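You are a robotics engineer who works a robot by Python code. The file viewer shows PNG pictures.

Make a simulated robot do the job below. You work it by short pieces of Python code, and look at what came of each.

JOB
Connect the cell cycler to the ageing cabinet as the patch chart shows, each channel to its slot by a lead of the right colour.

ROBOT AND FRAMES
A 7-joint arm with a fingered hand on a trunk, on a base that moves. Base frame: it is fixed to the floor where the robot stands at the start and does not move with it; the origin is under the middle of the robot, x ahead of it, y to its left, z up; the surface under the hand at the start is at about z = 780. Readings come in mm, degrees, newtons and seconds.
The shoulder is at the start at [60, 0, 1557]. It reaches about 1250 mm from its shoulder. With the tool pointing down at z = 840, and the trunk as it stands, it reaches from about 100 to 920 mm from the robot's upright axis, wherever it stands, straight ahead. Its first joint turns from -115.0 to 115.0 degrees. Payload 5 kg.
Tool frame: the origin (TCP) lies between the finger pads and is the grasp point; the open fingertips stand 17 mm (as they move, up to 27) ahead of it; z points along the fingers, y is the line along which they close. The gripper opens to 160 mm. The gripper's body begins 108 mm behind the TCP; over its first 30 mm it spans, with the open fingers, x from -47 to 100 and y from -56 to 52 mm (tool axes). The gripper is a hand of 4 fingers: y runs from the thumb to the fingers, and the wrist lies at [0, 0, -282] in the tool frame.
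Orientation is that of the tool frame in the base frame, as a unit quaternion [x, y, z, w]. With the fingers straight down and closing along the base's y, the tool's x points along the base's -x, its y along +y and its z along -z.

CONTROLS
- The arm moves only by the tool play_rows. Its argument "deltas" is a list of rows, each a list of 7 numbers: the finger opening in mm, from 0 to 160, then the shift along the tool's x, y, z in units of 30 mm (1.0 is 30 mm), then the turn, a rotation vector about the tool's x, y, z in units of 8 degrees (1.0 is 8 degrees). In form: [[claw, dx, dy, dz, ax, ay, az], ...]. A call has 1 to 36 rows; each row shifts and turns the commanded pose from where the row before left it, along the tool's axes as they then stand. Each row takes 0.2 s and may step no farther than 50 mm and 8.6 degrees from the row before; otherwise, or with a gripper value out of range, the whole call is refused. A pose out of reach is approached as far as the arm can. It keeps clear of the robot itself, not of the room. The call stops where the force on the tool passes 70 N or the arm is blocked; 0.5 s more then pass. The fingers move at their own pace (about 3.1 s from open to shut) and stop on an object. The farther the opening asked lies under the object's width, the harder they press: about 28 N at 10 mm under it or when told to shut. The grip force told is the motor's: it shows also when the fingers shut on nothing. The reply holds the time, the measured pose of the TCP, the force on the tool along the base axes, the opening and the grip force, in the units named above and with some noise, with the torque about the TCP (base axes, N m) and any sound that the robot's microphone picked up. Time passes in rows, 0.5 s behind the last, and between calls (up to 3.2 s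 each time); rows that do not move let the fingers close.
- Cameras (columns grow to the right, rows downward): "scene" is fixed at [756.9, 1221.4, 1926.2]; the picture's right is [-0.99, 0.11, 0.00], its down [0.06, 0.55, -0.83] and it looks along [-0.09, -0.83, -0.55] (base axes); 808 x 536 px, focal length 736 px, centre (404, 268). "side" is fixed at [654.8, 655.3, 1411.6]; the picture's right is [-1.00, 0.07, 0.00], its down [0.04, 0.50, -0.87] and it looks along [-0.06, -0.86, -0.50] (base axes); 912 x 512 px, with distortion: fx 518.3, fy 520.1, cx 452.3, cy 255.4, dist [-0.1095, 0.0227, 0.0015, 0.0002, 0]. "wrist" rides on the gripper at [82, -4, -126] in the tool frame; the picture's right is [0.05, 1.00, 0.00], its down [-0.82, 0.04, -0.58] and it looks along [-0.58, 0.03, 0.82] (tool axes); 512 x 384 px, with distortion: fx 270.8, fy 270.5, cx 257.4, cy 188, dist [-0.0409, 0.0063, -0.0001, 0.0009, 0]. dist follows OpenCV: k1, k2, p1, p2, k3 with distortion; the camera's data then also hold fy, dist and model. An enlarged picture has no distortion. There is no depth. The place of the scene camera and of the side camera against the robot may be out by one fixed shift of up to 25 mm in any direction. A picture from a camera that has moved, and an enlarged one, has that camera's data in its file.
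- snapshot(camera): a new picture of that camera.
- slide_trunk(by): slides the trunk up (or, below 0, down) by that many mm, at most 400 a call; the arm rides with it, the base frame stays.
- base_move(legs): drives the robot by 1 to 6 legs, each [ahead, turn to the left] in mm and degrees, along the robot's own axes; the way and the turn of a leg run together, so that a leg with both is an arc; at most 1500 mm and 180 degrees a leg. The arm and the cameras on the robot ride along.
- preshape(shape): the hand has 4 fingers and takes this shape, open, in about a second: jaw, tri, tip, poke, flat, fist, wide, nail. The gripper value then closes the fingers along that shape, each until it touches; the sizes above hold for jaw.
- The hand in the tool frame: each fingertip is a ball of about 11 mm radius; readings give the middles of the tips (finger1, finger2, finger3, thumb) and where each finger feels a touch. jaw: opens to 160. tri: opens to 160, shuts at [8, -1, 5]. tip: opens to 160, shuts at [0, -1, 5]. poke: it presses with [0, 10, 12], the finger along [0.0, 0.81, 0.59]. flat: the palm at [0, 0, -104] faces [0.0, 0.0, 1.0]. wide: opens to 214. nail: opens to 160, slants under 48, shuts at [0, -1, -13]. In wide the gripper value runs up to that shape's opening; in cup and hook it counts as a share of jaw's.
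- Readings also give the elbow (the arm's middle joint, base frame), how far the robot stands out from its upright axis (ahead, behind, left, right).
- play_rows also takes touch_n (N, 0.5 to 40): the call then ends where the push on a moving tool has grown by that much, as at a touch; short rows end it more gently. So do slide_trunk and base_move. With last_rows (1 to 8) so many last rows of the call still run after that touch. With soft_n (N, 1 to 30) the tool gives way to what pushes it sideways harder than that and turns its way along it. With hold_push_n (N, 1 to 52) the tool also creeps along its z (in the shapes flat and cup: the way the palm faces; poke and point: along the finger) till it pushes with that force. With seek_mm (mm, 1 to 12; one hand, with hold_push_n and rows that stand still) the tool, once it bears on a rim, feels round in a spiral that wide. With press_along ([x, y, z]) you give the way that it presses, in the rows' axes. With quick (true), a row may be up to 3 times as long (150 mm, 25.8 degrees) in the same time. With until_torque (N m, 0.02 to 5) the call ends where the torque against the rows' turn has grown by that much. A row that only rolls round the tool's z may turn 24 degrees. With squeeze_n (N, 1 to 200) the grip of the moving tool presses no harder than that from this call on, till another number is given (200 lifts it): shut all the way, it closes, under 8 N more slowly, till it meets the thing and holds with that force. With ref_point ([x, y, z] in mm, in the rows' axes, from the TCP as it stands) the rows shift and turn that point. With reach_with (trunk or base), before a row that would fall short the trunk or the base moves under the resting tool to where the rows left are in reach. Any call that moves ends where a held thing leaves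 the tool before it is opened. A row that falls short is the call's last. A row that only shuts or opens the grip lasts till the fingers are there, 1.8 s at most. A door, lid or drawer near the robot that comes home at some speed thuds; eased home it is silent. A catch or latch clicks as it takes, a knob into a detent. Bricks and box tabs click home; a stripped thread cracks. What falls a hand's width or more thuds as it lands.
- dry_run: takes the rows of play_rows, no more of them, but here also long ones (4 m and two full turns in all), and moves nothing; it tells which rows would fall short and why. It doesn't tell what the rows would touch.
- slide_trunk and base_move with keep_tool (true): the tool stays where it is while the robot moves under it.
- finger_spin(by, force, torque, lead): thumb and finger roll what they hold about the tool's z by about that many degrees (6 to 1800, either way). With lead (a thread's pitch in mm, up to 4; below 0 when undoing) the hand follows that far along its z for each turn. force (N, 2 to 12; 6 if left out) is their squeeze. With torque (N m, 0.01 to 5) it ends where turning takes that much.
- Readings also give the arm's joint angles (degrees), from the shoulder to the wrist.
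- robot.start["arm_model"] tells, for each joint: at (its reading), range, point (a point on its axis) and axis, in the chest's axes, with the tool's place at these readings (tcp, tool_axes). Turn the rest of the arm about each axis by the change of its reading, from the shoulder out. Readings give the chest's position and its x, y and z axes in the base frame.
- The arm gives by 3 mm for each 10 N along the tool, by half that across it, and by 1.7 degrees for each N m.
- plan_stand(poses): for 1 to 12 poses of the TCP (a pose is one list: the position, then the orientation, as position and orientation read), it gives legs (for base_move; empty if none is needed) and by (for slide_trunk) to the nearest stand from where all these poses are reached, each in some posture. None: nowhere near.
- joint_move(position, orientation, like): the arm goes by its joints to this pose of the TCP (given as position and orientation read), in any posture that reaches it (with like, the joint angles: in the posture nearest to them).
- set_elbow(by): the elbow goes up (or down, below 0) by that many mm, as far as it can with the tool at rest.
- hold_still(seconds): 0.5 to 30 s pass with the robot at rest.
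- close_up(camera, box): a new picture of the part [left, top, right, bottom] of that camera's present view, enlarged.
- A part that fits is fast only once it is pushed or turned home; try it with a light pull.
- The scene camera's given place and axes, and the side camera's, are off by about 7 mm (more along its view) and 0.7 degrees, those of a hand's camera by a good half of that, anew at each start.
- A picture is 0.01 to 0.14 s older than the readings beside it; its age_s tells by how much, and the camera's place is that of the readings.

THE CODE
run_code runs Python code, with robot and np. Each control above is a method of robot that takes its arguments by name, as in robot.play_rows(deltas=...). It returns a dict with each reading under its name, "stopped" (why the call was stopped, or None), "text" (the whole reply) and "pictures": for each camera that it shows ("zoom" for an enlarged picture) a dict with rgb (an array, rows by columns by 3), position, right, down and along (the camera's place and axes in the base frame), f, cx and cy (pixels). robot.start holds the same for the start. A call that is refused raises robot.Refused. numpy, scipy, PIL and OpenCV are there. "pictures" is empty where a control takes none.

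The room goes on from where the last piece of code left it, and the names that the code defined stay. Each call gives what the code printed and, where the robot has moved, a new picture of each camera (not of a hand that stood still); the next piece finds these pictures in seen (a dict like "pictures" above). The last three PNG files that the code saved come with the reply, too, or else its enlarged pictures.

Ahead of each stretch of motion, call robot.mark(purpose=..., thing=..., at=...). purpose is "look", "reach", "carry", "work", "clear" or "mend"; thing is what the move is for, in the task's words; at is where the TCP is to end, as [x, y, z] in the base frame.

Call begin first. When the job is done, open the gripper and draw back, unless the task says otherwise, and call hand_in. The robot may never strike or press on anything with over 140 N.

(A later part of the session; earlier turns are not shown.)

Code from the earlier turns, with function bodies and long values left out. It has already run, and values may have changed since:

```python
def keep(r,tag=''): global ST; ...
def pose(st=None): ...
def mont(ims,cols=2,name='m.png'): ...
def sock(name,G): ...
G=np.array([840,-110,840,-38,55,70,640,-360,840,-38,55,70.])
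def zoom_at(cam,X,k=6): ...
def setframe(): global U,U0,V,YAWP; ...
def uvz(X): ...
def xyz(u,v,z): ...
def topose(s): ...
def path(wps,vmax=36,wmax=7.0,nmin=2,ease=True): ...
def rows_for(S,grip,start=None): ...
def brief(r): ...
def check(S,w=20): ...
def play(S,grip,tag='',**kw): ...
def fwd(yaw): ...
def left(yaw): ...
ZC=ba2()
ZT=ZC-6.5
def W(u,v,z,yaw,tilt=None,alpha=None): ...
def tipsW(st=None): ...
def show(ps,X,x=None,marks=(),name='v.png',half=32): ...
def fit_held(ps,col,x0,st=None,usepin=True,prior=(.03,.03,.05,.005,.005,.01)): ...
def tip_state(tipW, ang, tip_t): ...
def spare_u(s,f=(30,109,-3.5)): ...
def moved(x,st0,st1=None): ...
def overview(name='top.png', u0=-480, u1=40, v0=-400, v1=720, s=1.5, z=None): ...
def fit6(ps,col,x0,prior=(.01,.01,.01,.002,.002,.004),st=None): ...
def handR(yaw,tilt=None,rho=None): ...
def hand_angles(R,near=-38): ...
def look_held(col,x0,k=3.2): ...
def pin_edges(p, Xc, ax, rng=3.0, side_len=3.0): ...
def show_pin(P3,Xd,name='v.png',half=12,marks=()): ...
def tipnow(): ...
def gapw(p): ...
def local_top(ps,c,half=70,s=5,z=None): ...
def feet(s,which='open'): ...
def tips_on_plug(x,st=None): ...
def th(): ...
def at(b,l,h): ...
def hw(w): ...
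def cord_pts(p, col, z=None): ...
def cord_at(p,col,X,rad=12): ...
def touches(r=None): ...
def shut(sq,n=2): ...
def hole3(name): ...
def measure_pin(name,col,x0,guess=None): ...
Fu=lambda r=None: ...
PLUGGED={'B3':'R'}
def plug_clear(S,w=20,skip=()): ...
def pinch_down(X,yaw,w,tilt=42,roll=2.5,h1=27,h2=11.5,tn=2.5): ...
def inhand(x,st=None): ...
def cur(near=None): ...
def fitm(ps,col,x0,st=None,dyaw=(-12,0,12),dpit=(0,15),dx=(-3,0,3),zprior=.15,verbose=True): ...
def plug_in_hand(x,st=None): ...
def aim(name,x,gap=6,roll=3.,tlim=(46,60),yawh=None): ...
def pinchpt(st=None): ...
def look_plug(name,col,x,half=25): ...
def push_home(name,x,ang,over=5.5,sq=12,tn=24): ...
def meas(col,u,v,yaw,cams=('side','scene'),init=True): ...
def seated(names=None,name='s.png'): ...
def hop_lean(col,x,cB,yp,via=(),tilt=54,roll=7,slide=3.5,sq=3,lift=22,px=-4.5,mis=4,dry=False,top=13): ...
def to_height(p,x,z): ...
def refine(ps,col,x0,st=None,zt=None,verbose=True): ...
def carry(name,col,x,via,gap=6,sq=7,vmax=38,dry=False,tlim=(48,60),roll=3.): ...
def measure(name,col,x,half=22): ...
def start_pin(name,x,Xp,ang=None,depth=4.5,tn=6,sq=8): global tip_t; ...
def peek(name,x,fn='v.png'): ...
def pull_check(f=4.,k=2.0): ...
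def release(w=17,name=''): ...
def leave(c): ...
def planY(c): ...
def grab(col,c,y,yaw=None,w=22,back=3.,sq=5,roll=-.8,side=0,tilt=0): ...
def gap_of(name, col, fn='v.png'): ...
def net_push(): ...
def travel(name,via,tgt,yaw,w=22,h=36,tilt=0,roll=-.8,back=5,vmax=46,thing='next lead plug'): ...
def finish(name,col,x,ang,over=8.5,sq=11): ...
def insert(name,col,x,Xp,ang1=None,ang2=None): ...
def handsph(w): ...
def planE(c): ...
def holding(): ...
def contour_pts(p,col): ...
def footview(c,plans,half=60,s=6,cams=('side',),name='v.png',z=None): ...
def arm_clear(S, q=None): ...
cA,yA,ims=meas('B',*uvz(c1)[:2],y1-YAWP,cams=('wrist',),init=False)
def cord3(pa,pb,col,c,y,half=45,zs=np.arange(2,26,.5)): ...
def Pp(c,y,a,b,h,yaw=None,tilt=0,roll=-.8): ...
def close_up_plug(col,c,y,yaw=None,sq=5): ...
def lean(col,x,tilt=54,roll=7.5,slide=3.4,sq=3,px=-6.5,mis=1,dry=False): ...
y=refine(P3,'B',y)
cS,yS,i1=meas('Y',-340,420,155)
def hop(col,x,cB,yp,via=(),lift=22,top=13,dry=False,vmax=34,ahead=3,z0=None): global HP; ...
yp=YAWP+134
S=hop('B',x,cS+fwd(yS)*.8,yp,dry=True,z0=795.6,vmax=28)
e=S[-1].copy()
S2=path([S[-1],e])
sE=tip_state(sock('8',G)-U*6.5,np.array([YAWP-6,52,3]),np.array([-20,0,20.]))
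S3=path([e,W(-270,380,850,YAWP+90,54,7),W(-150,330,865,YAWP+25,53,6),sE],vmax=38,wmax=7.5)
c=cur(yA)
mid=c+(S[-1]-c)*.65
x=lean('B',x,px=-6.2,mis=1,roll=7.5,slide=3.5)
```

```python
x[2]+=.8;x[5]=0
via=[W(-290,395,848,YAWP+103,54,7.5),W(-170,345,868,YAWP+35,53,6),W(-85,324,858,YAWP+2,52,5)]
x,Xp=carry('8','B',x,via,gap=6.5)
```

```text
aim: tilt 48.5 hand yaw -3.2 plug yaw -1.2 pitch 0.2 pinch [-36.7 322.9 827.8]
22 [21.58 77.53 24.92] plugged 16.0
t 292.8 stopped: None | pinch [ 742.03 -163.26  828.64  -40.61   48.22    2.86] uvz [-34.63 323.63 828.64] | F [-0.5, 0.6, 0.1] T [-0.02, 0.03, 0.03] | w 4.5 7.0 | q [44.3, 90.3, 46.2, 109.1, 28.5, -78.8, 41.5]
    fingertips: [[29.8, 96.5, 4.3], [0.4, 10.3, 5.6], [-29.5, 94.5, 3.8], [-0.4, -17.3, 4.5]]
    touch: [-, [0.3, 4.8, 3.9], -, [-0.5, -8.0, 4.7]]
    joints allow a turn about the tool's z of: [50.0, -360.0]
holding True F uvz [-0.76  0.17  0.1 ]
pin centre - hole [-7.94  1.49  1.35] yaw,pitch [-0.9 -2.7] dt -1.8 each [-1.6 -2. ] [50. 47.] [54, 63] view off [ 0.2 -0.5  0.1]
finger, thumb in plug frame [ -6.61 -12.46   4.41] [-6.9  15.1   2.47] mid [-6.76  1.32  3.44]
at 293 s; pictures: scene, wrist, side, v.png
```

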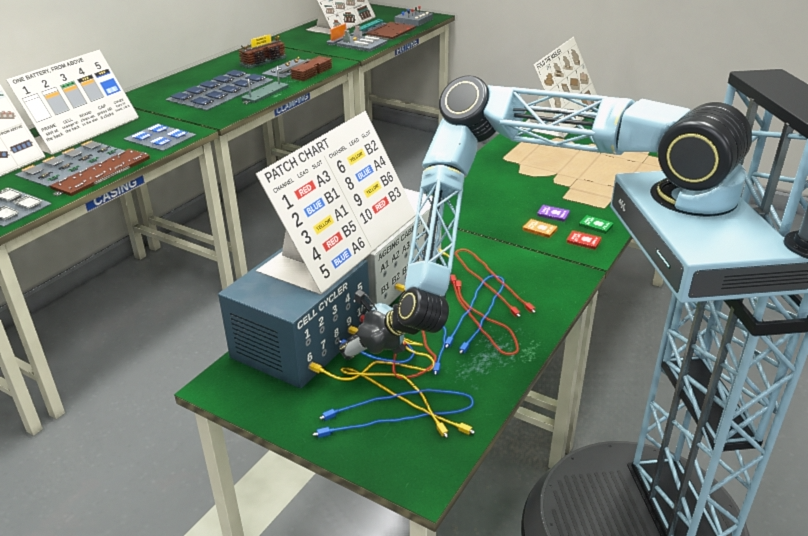

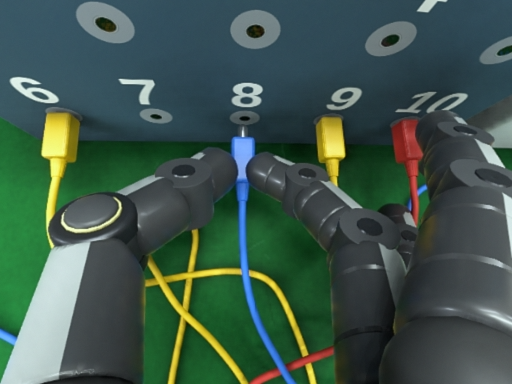

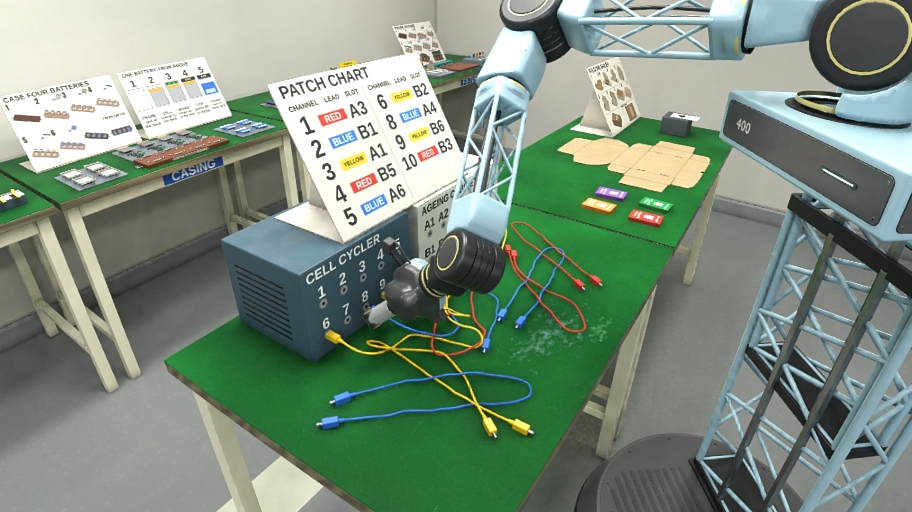

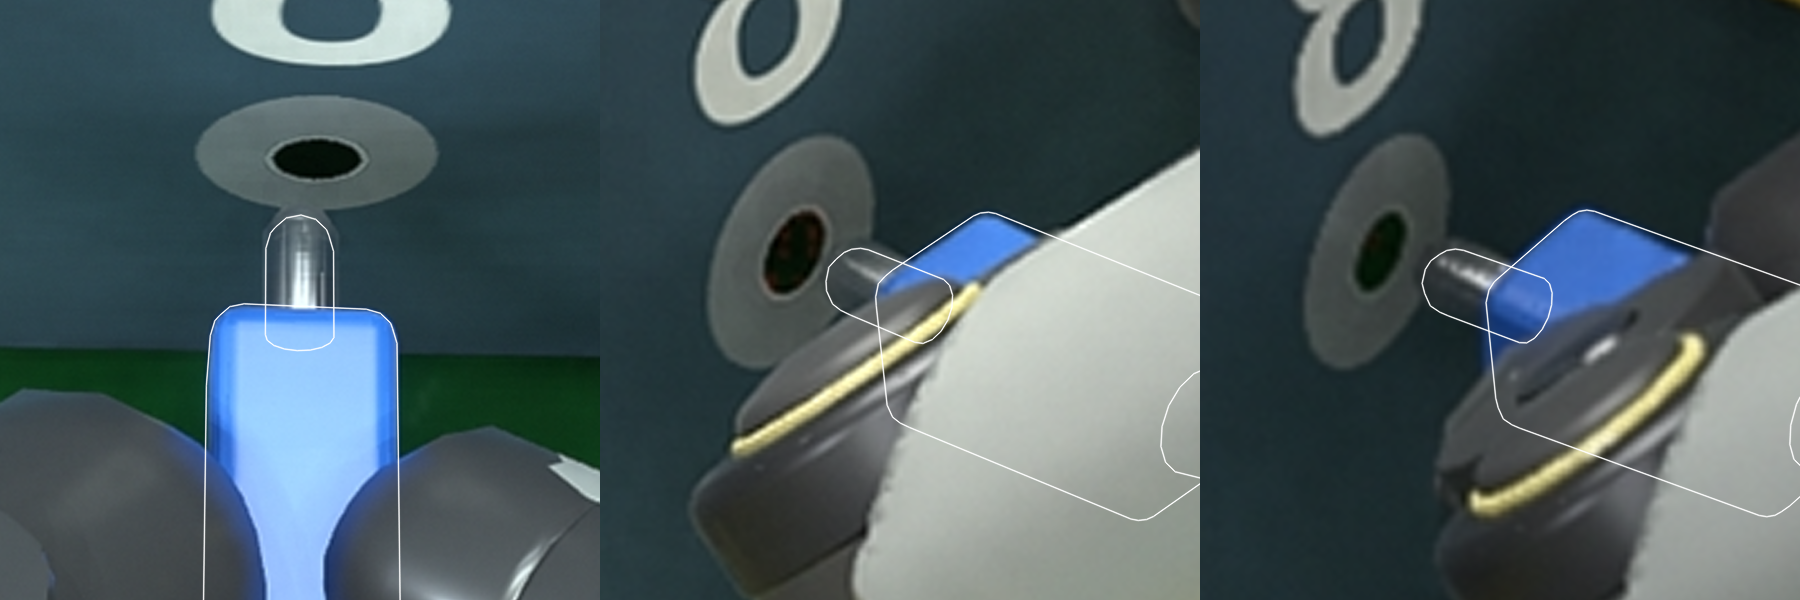

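```python
Xp=Xp+np.array([0,0,.25])
x,ok=insert('8','B',x,Xp,[YAWP-4.5,49.5,3],[YAWP-5.5,50,3]);print(ok,PLUGGED,uvz(pinchpt()))
```

```text
t 293.5 stopped: None | pinch [ 743.41 -165.28  823.92  -42.02   49.39    3.14] uvz [-32.3  322.86 823.92] | F [0.3, -0.5, -1.2] T [0.01, -0.01, -0.01] | w 4.5 6.4 | q [43.6, 91.1, 46.1, 108.1, 28.2, -80.4, 42.5]
    fingertips: [[29.8, 96.5, 4.3], [0.4, 10.3, 5.6], [-29.5, 94.5, 3.8], [-0.4, -17.3, 4.5]]
    touch: [-, [0.3, 4.9, 4.7], -, [0.6, -7.6, 4.4]]
    joints allow a turn about the tool's z of: [50.0, -360.0]
tip-hole [-2.89 -0.03 -2.66]
t 294.8 stopped: None | pinch [ 748.23 -169.39  827.35  -42.19   49.8     2.77] uvz [-25.97 322.55 827.35] | F [-2.9, 1.7, 0.1] T [-0.02, 0.04, -0.02] | w 5.7 8.1 | q [44.1, 91.7, 46.5, 107.4, 27.4, -80.2, 42.0]
    fingertips: [[29.3, 94.6, 3.6], [-0.5, 10.3, 5.9], [-29.5, 94.5, 3.8], [-0.3, -16.0, 3.5]]
    touch: [-, [-0.5, 5.2, 5.3], -, [0.4, -8.6, 4.4]]
    joints allow a turn about the tool's z of: [50.0, -360.0]
F uvz [-3.33 -0.42  0.1 ] tip-hole (rigid) [ 3.47 -0.39  1.  ] spare u -4.8
side [ 0.   -1.14 -0.26] go 13.7
t 296.1 stopped: None | pinch [ 753.97 -172.75  826.15  -43.21   49.8     3.14] uvz [-19.38 323.39 826.15] | F [-13.1, 8.9, -0.4] T [-0.01, 0.01, -0.23] | w 6.6 11.3 | q [43.7, 91.7, 46.8, 106.0, 28.7, -80.0, 41.5]
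    fingertips: [[29.7, 95.0, 4.3], [-0.5, 10.3, 5.9], [-29.5, 94.5, 3.8], [-0.6, -15.7, 3.1]]
    touch: [[36.8, 97.5, 11.3], [-0.2, 6.4, 3.6], -, [0.5, -7.3, 3.5]]
    joints allow a turn about the tool's z of: [50.0, -360.0]
    heard: snap
F uvz [-15.81  -0.95  -0.4 ]
net 13.7
t 296.8 stopped: None | pinch [ 751.28 -173.26  827.77  -43.17   50.09    3.19] uvz [-21.19 321.35 827.77] | F [7.0, -2.7, -1.7] T [-0.01, 0.0, 0.01] | w 5.4 10.9 | q [43.7, 91.7, 46.5, 106.6, 28.1, -80.5, 42.0]
    fingertips: [[29.7, 95.0, 4.3], [-0.8, 9.6, 6.0], [-29.5, 94.5, 3.8], [-0.6, -16.6, 3.5]]
    touch: [-, [0.2, 5.7, 4.9], -, [0.5, -7.5, 5.5]]
    joints allow a turn about the tool's z of: [50.0, -360.0]
pull 12.8 F uvz [ 7.19  2.13 -1.7 ] hand moved [-1.8 -2.   1.6] k 1.8
True {'B3': 'R', '10': 'R', 'B2': 'Y', '6': 'Y', 'B6': 'Y', '9': 'Y', '8': 'B'} [-21.65 324.89 827.33]
at 297 s; pictures: scene, wrist, side, m.png, v.png
```

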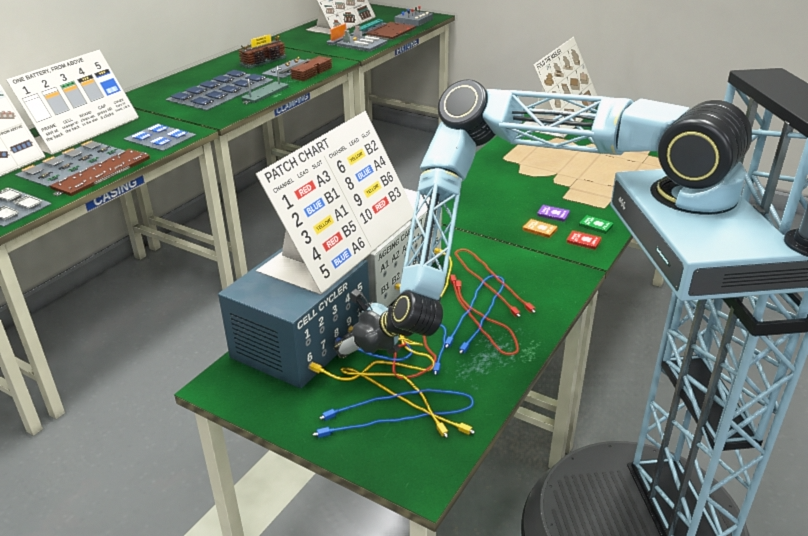

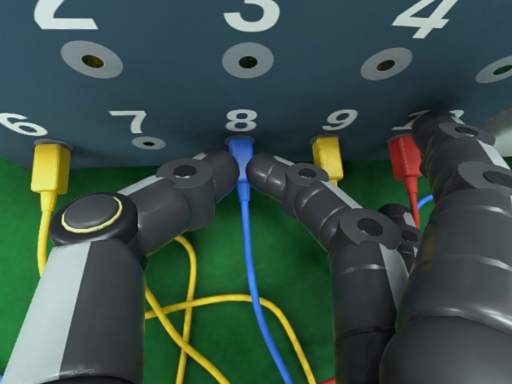

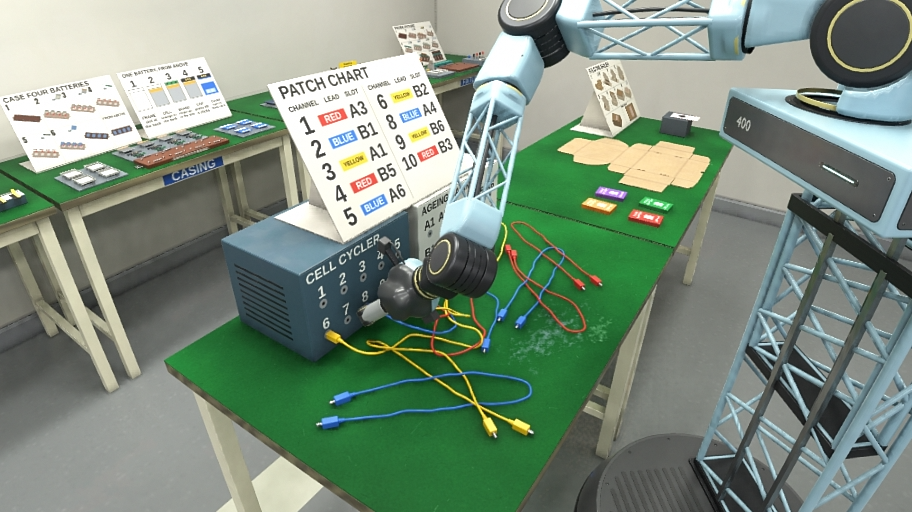

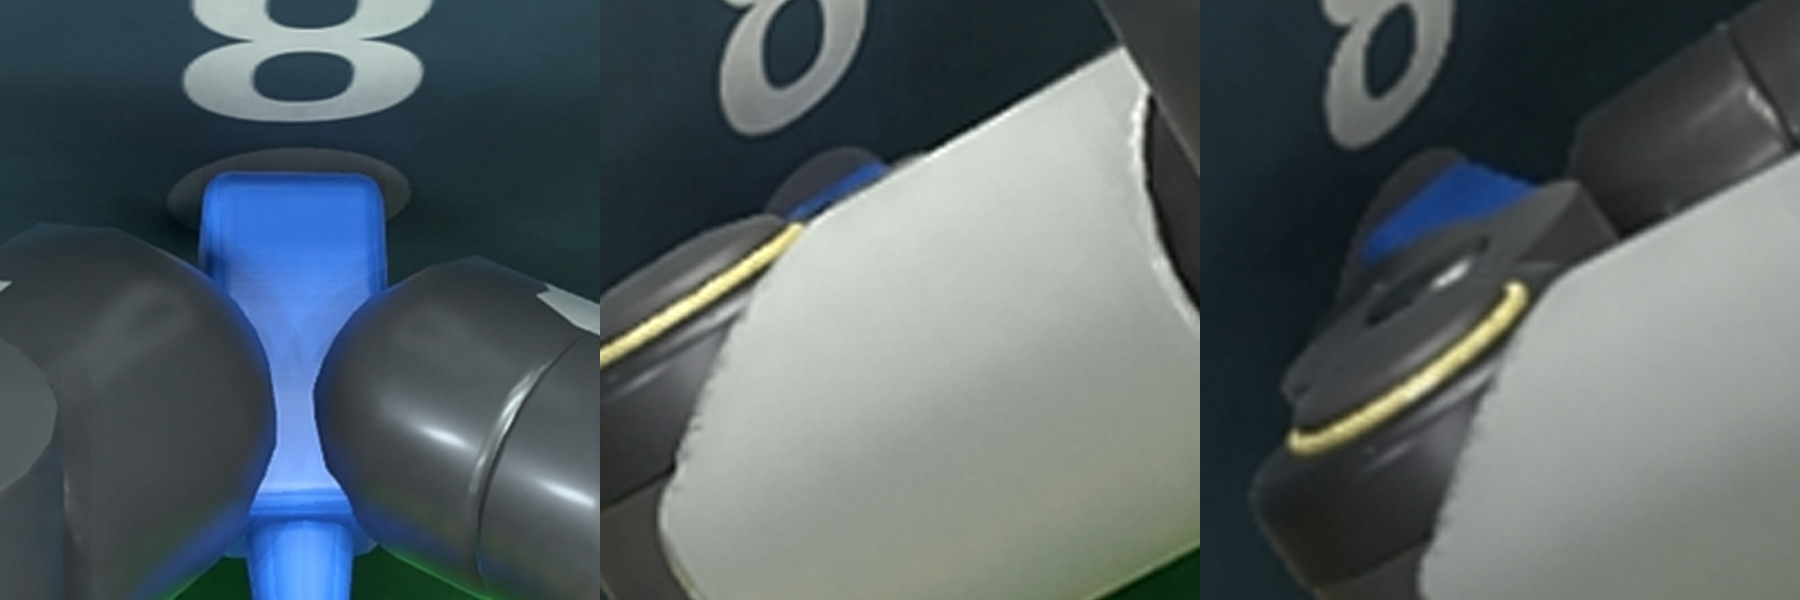

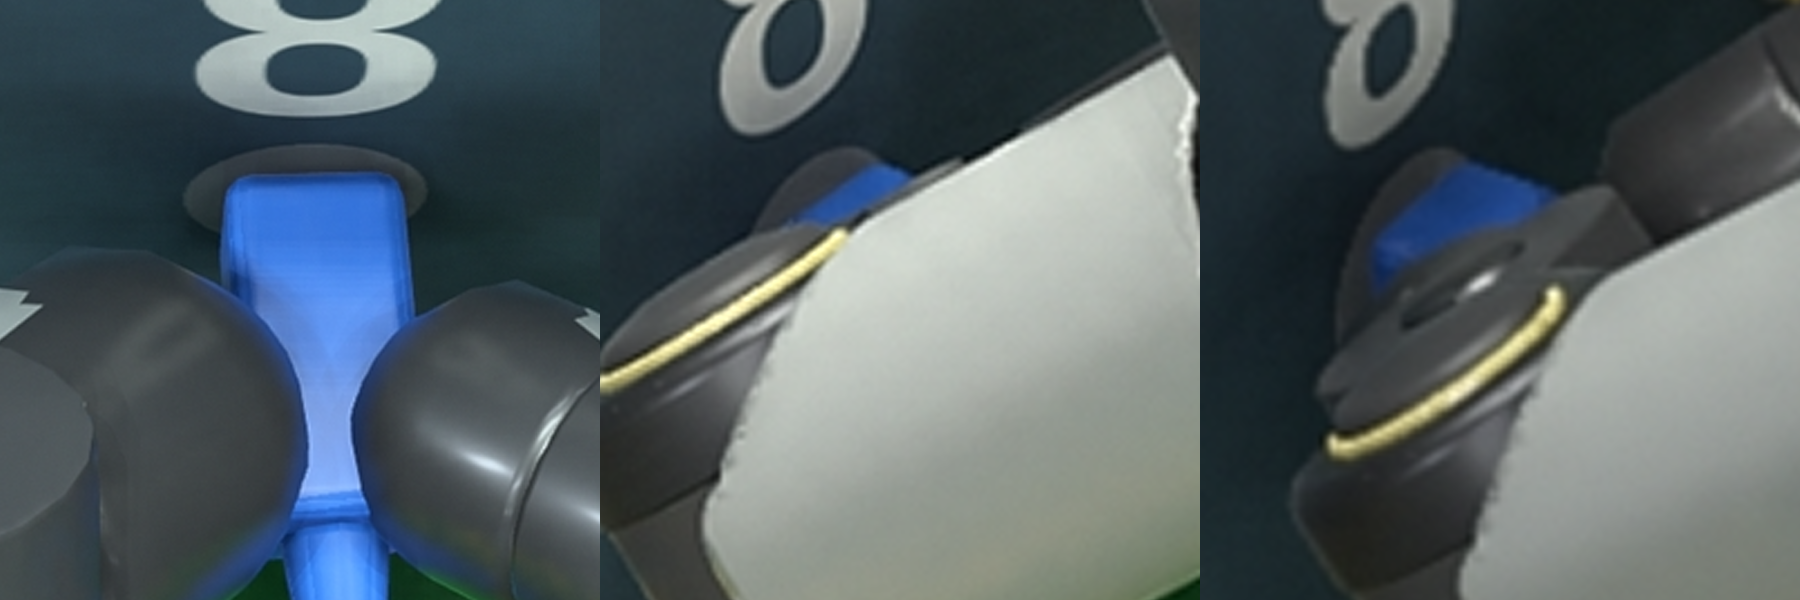

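```python
def finish(name,col,x,ang,over=8.,sq=11):
    r=push_home(name,x,ang,over=over,sq=sq);snap='snap' in r['text'];F=Fu();print('net',round(net_push(),1))
    if not snap or net_push()<11.5:
        c=cur();s=c.copy();s[:3]+=U*np.clip((14.5-net_push())/1.6,1,5)+V*np.clip(F[1]*.6,-2,2)+np.array([0,0,np.clip(F[2]*.9,-2.5,2.5)])
        r=play(np.array([c+(s-c)*.6,s]),0,'push',squeeze_n=sq);print('F uvz',Fu(),'net',round(net_push(),1));snap=snap or 'snap' in r['text']
    gap_of(name,col,'m.png')
    if snap:
        f=pull_check(4.,1.78);gap_of(name,col)
        if f>1.5: PLUGGED[name]=col
    return snap
overview()
cR,yR,i1=meas('B',-106,507,63);cL,yL,i2=meas('B',-128,555,48);mont(i1+i2,4,'m.png')
for yw in (10,15,20,25,30,35,40,45):
    s=np.r_[cR[:2],ZT+14,YAWP+yw,0,-.8];print(yw,check([s],30).round(1),plug_clear([s],30))
```

```text
plug [796.81  25.45 787.08] 25.4 res 0.06 uvz [-106.43  506.54  787.08]
   rel yaw 63.0
plug [810.02  76.63 787.08] 11.6 res 0.06 uvz [-127.21  555.14  787.08]
   rel yaw 49.2
10 [ 33.  130.4   1.3] [20.]
15 [ 33.8 131.2   1.3] [12.]
20 [ 24.2 132.2   1.3] [3.]
25 [ 15.2 133.5   1.3] [-5.]
30 [  6.8 135.    1.3] [-13.]
35 [ -0.9 136.7   1.3] [-13.]
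40 [ -7.9 137.7   1.3] [-8.]
45 [-11.5 135.4   1.3] [-1.]
at 297 s; pictures: top.png, m.png
```

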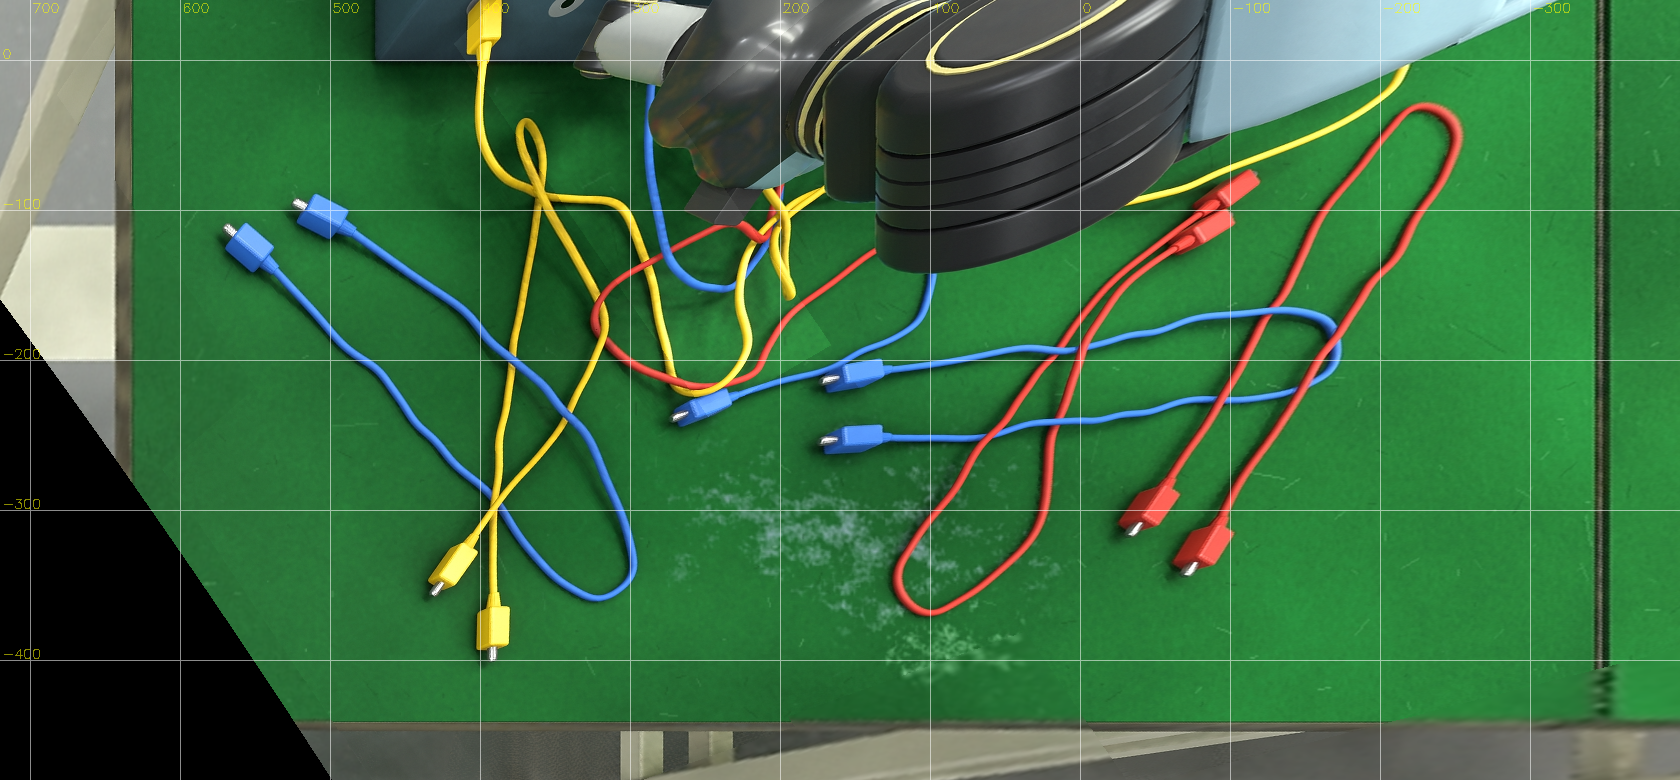

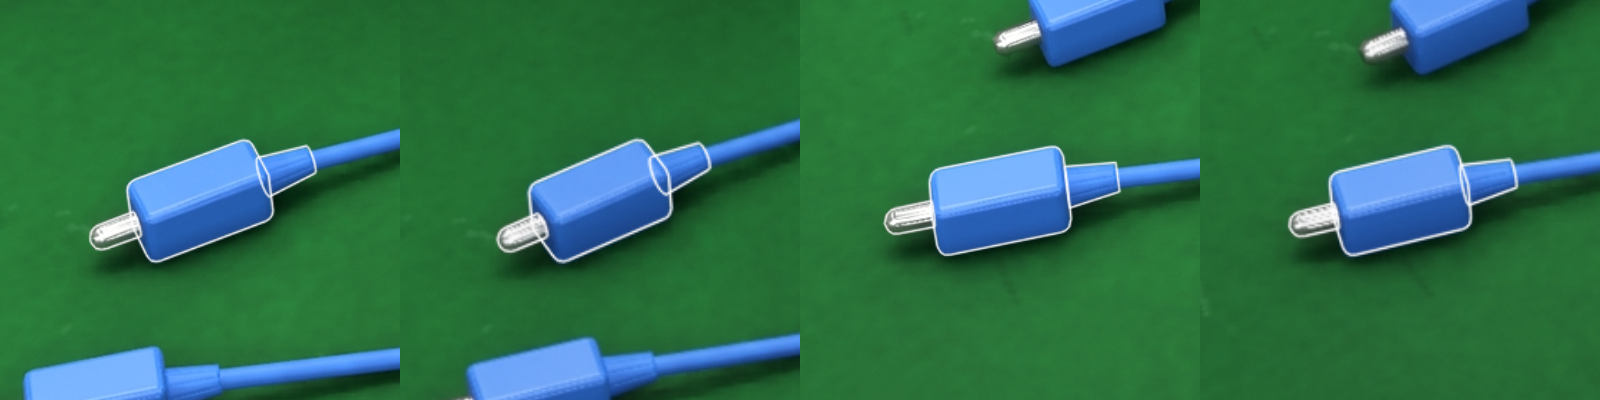

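```python
yh=YAWP+17
via=[W(-75,385,880,YAWP+2,33,3),W(-108,480,858,YAWP+11,9,1)]
c=cur();sE=np.r_[cR[:2],ZT+36,yh,0,-.8]
S=path([c,leave(c),*via,sE],vmax=46,wmax=7.8);print(len(S),check(S,35),plug_clear(S,35))
print(robot.dry_run(deltas=rows_for(S,34))['text'])
T=xyz(-146,473,ZC)
for yw in (2,20,30,38,45):
    s=np.r_[T[:2],ZT+14,YAWP+yw,0,-.8];print(yw,check([s],30).round(1),plug_clear([s],30))
e=np.r_[cL[:2],ZT+25,YAWP+32,54,7.5];print(robot.dry_run(deltas=rows_for(np.array([S[3],S[-1],e]),34))['text'][:200])
```

```text
10 [13.7  73.38 23.3 ] [11. 35. 46. 55. 63. 67. 64. 59. 31. 19.]
every row is in reach
fingertips at the last pose, as now bent (base frame): [[790.0, -72.0, 816.0], [792.0, 19.0, 815.0], [734.0, -50.0, 816.0], [801.0, 43.0, 819.0]]
2 [ 36.  121.9   1.3] [69.]
20 [ 48.3 134.8   1.3] [46.]
30 [ 46.4 136.1   1.3] [33.]
38 [ 34.4 137.8   1.3] [17.]
45 [ 25.4 139.8   1.3] [4.]
every row is in reach
fingertips at the last pose, as now bent (base frame): [[816.0, -13.0, 843.0], [808.0, 69.0, 806.0], [780.0, -15.0, 794.0], [808.0, 95.0, 805.0]]
at 297 s; pictures: scene, wrist, side
```

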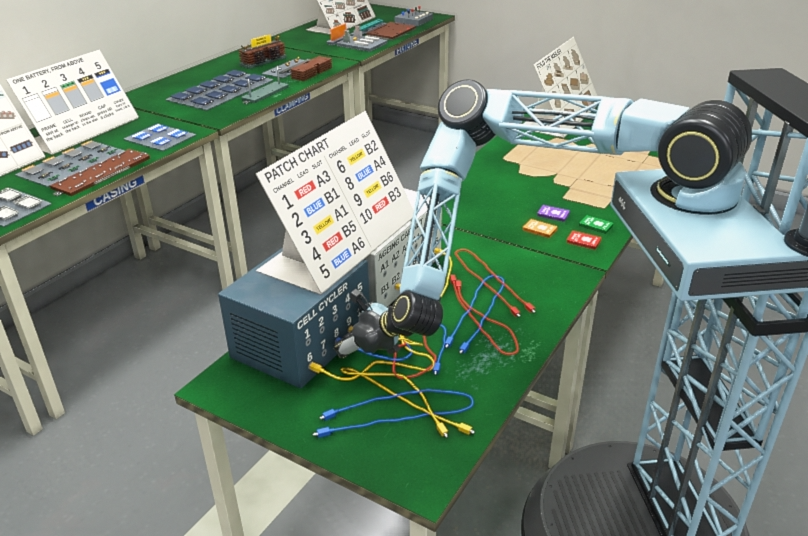

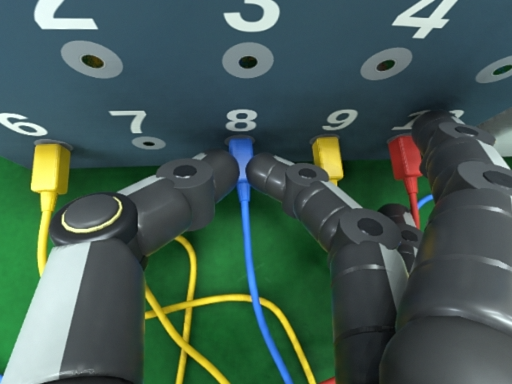

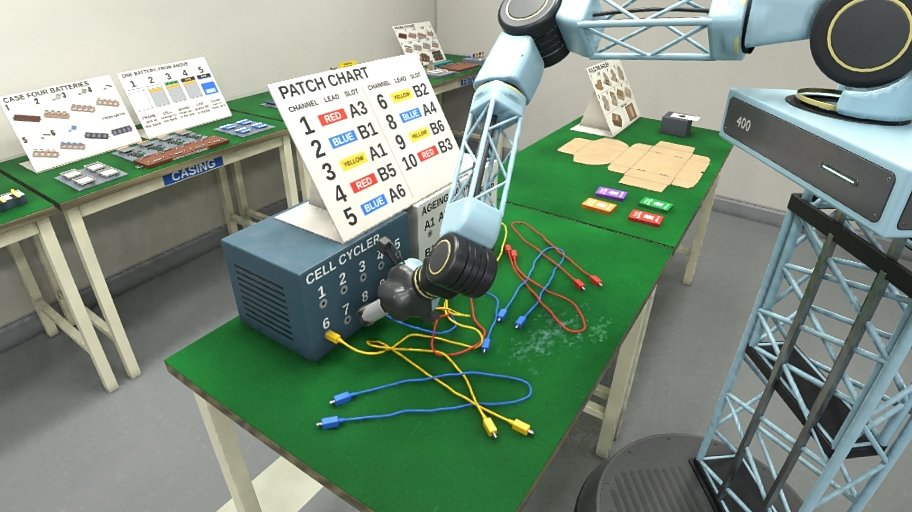

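```python
r=travel('8',via,cR,yh,w=33,back=0,thing='blue lead plug')
cA,yA,ims=meas('B',*uvz(cR)[:2],63,cams=('wrist',),init=False)
mont(ims,1,'m.png');print(ST['fingertips'],(tipsW()[[1,3]]-cA)@np.c_[fwd(yA),left(yA)],uvz(tipsW()))
```

```text
10 [13.75 73.38 23.31] plugged 19.0
t 298.3 stopped: None | pinch [ 754.73 -173.32  826.77  -42.66   50.17    2.7 ] uvz [-18.43 323.4  826.77] | F [2.9, 0.9, -2.2] T [0.15, -0.24, 0.16] | w 19.7 0.1 | q [43.9, 91.6, 46.4, 106.6, 27.6, -79.9, 42.1]
    fingertips: [[30.4, 123.9, -15.2], [0.1, 20.1, 5.8], [-30.8, 129.3, -19.9], [0.3, -22.8, 4.3]]
    joints allow a turn about the tool's z of: [50.0, -360.0]
t 300.9 stopped: None | pinch [796.6   24.76 814.   -21.32  -0.24  -0.65] uvz [-106.17  505.86  814.  ] | F [-1.4, 0.1, 0.4] T [0.0, 0.02, -0.01] | w 32.7 0.0 | q [35.8, 95.7, 65.6, 81.8, 88.0, -64.7, -21.3]
    fingertips: [[30.2, 125.1, -14.7], [-0.4, 27.0, 6.1], [-30.1, 124.3, -15.2], [0.5, -29.2, 3.6]]
    joints allow a turn about the tool's z of: [190.0, -150.0]
plug [796.26  25.67 787.08] 25.2 res 0.02 uvz [-106.99  506.38  787.08]
   rel yaw 62.8
[[30.2, 125.1, -14.7], [-0.4, 27.0, 6.1], [-30.1, 124.3, -15.2], [0.5, -29.2, 3.6]] [[-19.94 -19.25]
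 [ 21.44  18.75]] [[ -41.93  394.08  832.34]
 [ -98.98  479.85  812.79]
 [-100.03  377.92  833.11]
 [-113.88  534.01  815.93]]
at 301 s; pictures: scene, wrist, side, m.png
```

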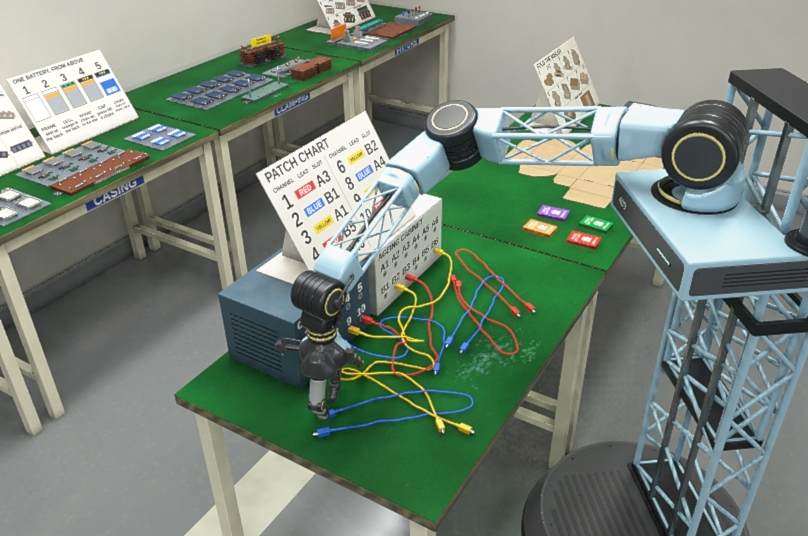

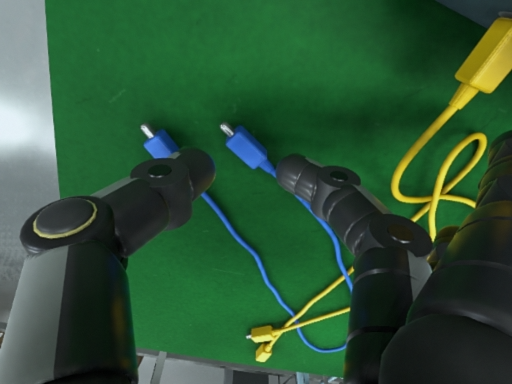

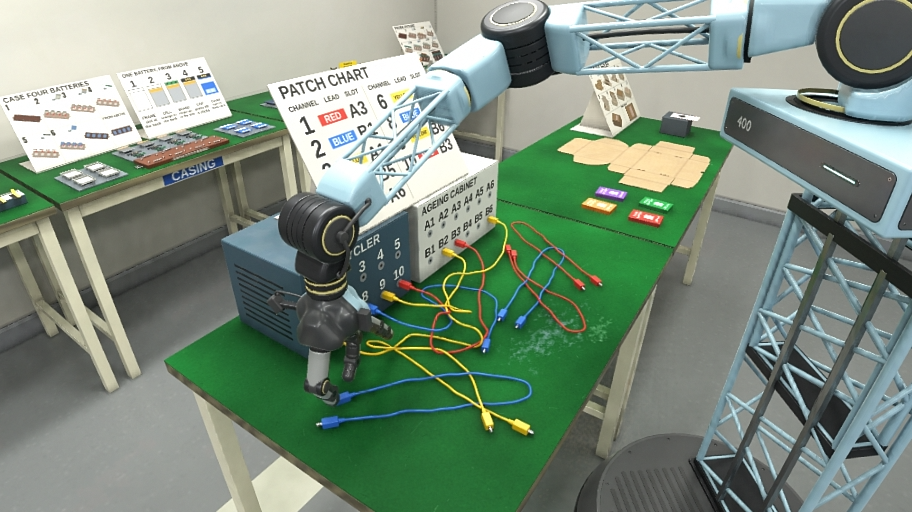

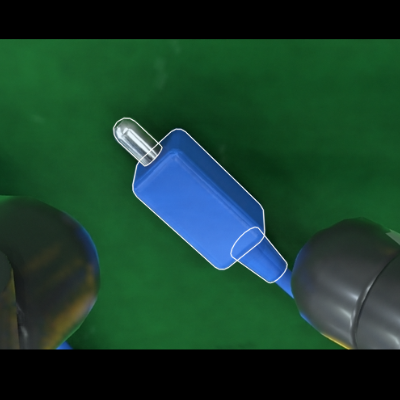

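```python
seated(['9','10','B2','B3','B6'])
overview()
```

```text
fit6 [-13.42 271.58 823.2 ] above flat 36.1 yaw,pitch,roll [ 2.41 -0.28 -0.67] [333, 280] 0.051
    9 centre - hole [-13.4  -0.3   0.7]
fit6 [-14.98 219.23 822.32] above flat 35.2 yaw,pitch,roll [1.99 1.24 6.07] [320, 275] 0.069
    10 centre - hole [-15.   -0.6  -0.2]
fit6 [-12.72  56.79 822.38] above flat 35.3 yaw,pitch,roll [0.1  1.27 2.52] [287, 256] 0.055
    B2 centre - hole [-12.7   0.3   0. ]
fit6 [-13.05   4.89 822.89] above flat 35.8 yaw,pitch,roll [ 0.4   0.49 -0.2 ] [278, 255] 0.079
    B3 centre - hole [-13.1   0.5   0.5]
fit6 [ -12.77 -151.44  822.09] above flat 35.0 yaw,pitch,roll [-1.22  1.48  3.06] [259, 239] 0.077
    B6 centre - hole [-12.8   0.4  -0.3]
at 301 s; pictures: s.png, top.png
```

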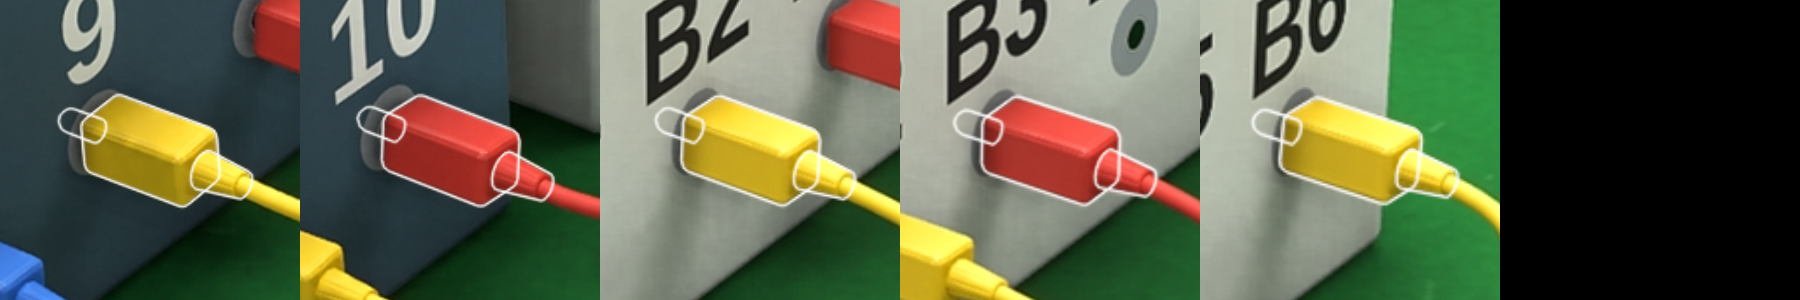

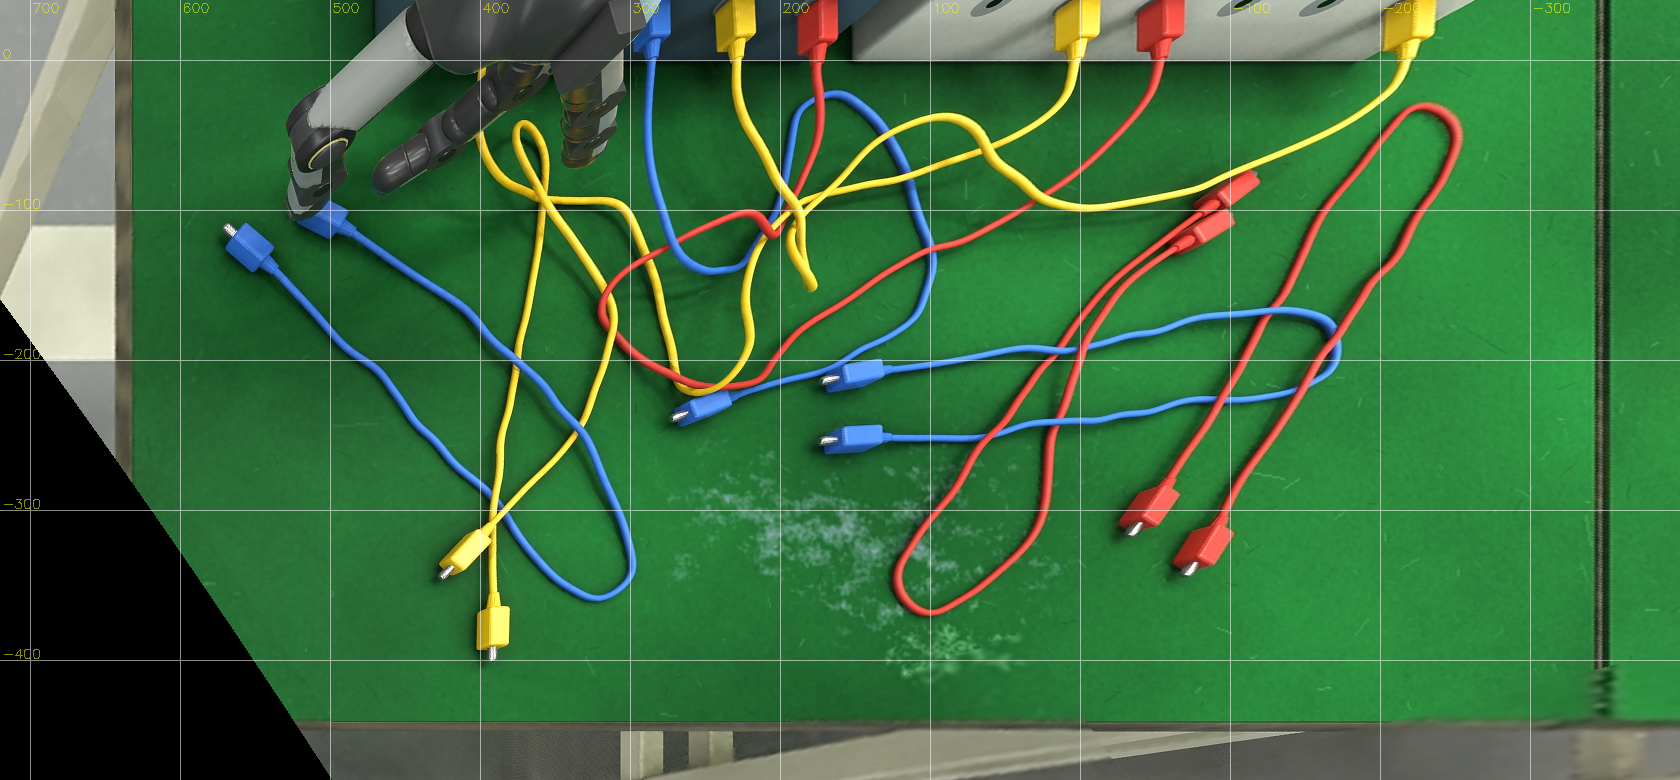

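```python
c=cur();X=cA-fwd(yA)*.5-left(c[3])*1.
robot.mark(purpose='reach',thing='blue lead plug',at=[X[0],X[1],ZT+18])
r=pinch_down(X,c[3],33,0,-.8,h1=27,h2=9,tn=2.5);print((tipsW()[[1,3]]-cA)@np.c_[fwd(yA),left(yA)],cur()[2]-ZT)
if cur()[2]-ZT<16.5:
    r=keep(robot.play_rows(deltas=[[0,0,0,0,0,0,0]]*2,squeeze_n=4,hold_push_n=3),'close');brief(r);th()
    ps=[zoom_at('wrist',cA,3.2)];x=fitm(ps,'B',np.r_[cA,yA,0,0],ST,dyaw=(-24,-12,0),dpit=(0,),dx=(-2,2),zprior=.4);x=refine(ps,'B',x,zt=ZC);tips_on_plug(x);show(ps,x[:3],x);print('mismatch',x[3]-cur()[3])
```

```text
t 303.1 stopped: stopped in row 7: the force on the tool changed by as much as was asked; the commanded pose now lies on the row's line, as far along as the tool got | pinch [794.8   23.55 794.1  -21.32  -0.22  -0.54] uvz [-106.86  503.8   794.1 ] | F [-0.6, -0.2, 1.5] T [-0.02, -0.02, 0.0] | w 33.4 0.0 | q [35.3, 97.0, 64.5, 80.5, 87.3, -63.5, -21.5]
    fingertips: [[30.2, 125.1, -14.7], [-0.4, 27.0, 6.1], [-30.1, 124.3, -15.2], [0.5, -29.2, 3.6]]
    touch: [-, [4.0, 24.5, 17.9], -, -]
    joints allow a turn about the tool's z of: [190.0, -150.0]
   tip heights [32.12 12.37 32.86 15.39]
[[-22.09 -19.58]
 [ 19.29  18.42]] 13.519318567046753
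t 304.4 stopped: None | pinch [794.51  25.86 794.2  -21.09  -0.13  -0.68] uvz [-108.5   505.46  794.2 ] | F [0.1, 1.9, 3.5] T [0.12, -0.02, 0.01] | w 10.5 4.2 | q [35.4, 97.0, 64.7, 80.6, 87.3, -63.3, -21.6]
    mean force: [0.68, 1.82, 3.86]
    fingertips: [[30.2, 125.1, -14.7], [-0.4, 17.3, 7.2], [-30.1, 124.3, -15.2], [-0.2, -20.3, 4.7]]
    touch: [-, [-3.8, 8.4, 6.9], -, [3.3, -21.3, 17.8]]
    joints allow a turn about the tool's z of: [190.0, -150.0]
   tip heights [31.98 11.42 32.62 14.36]
fit [-105.88  509.9   786.81] above flat -0.3 yaw,pitch,roll [38.4  0.4  0.2] inliers 180 [328]
refined [-105.71  509.91  787.08] above flat 0.0 yaw,pitch,roll [38.7 -2.   0.9] pin score 1.0
finger, thumb in plug frame [-12.01 -17.51   4.79] [ 2.23 17.27  7.66] mid [-4.89 -0.12  6.22]
mismatch 22.133911543154653
at 304 s; pictures: scene, wrist, side, v.png
```

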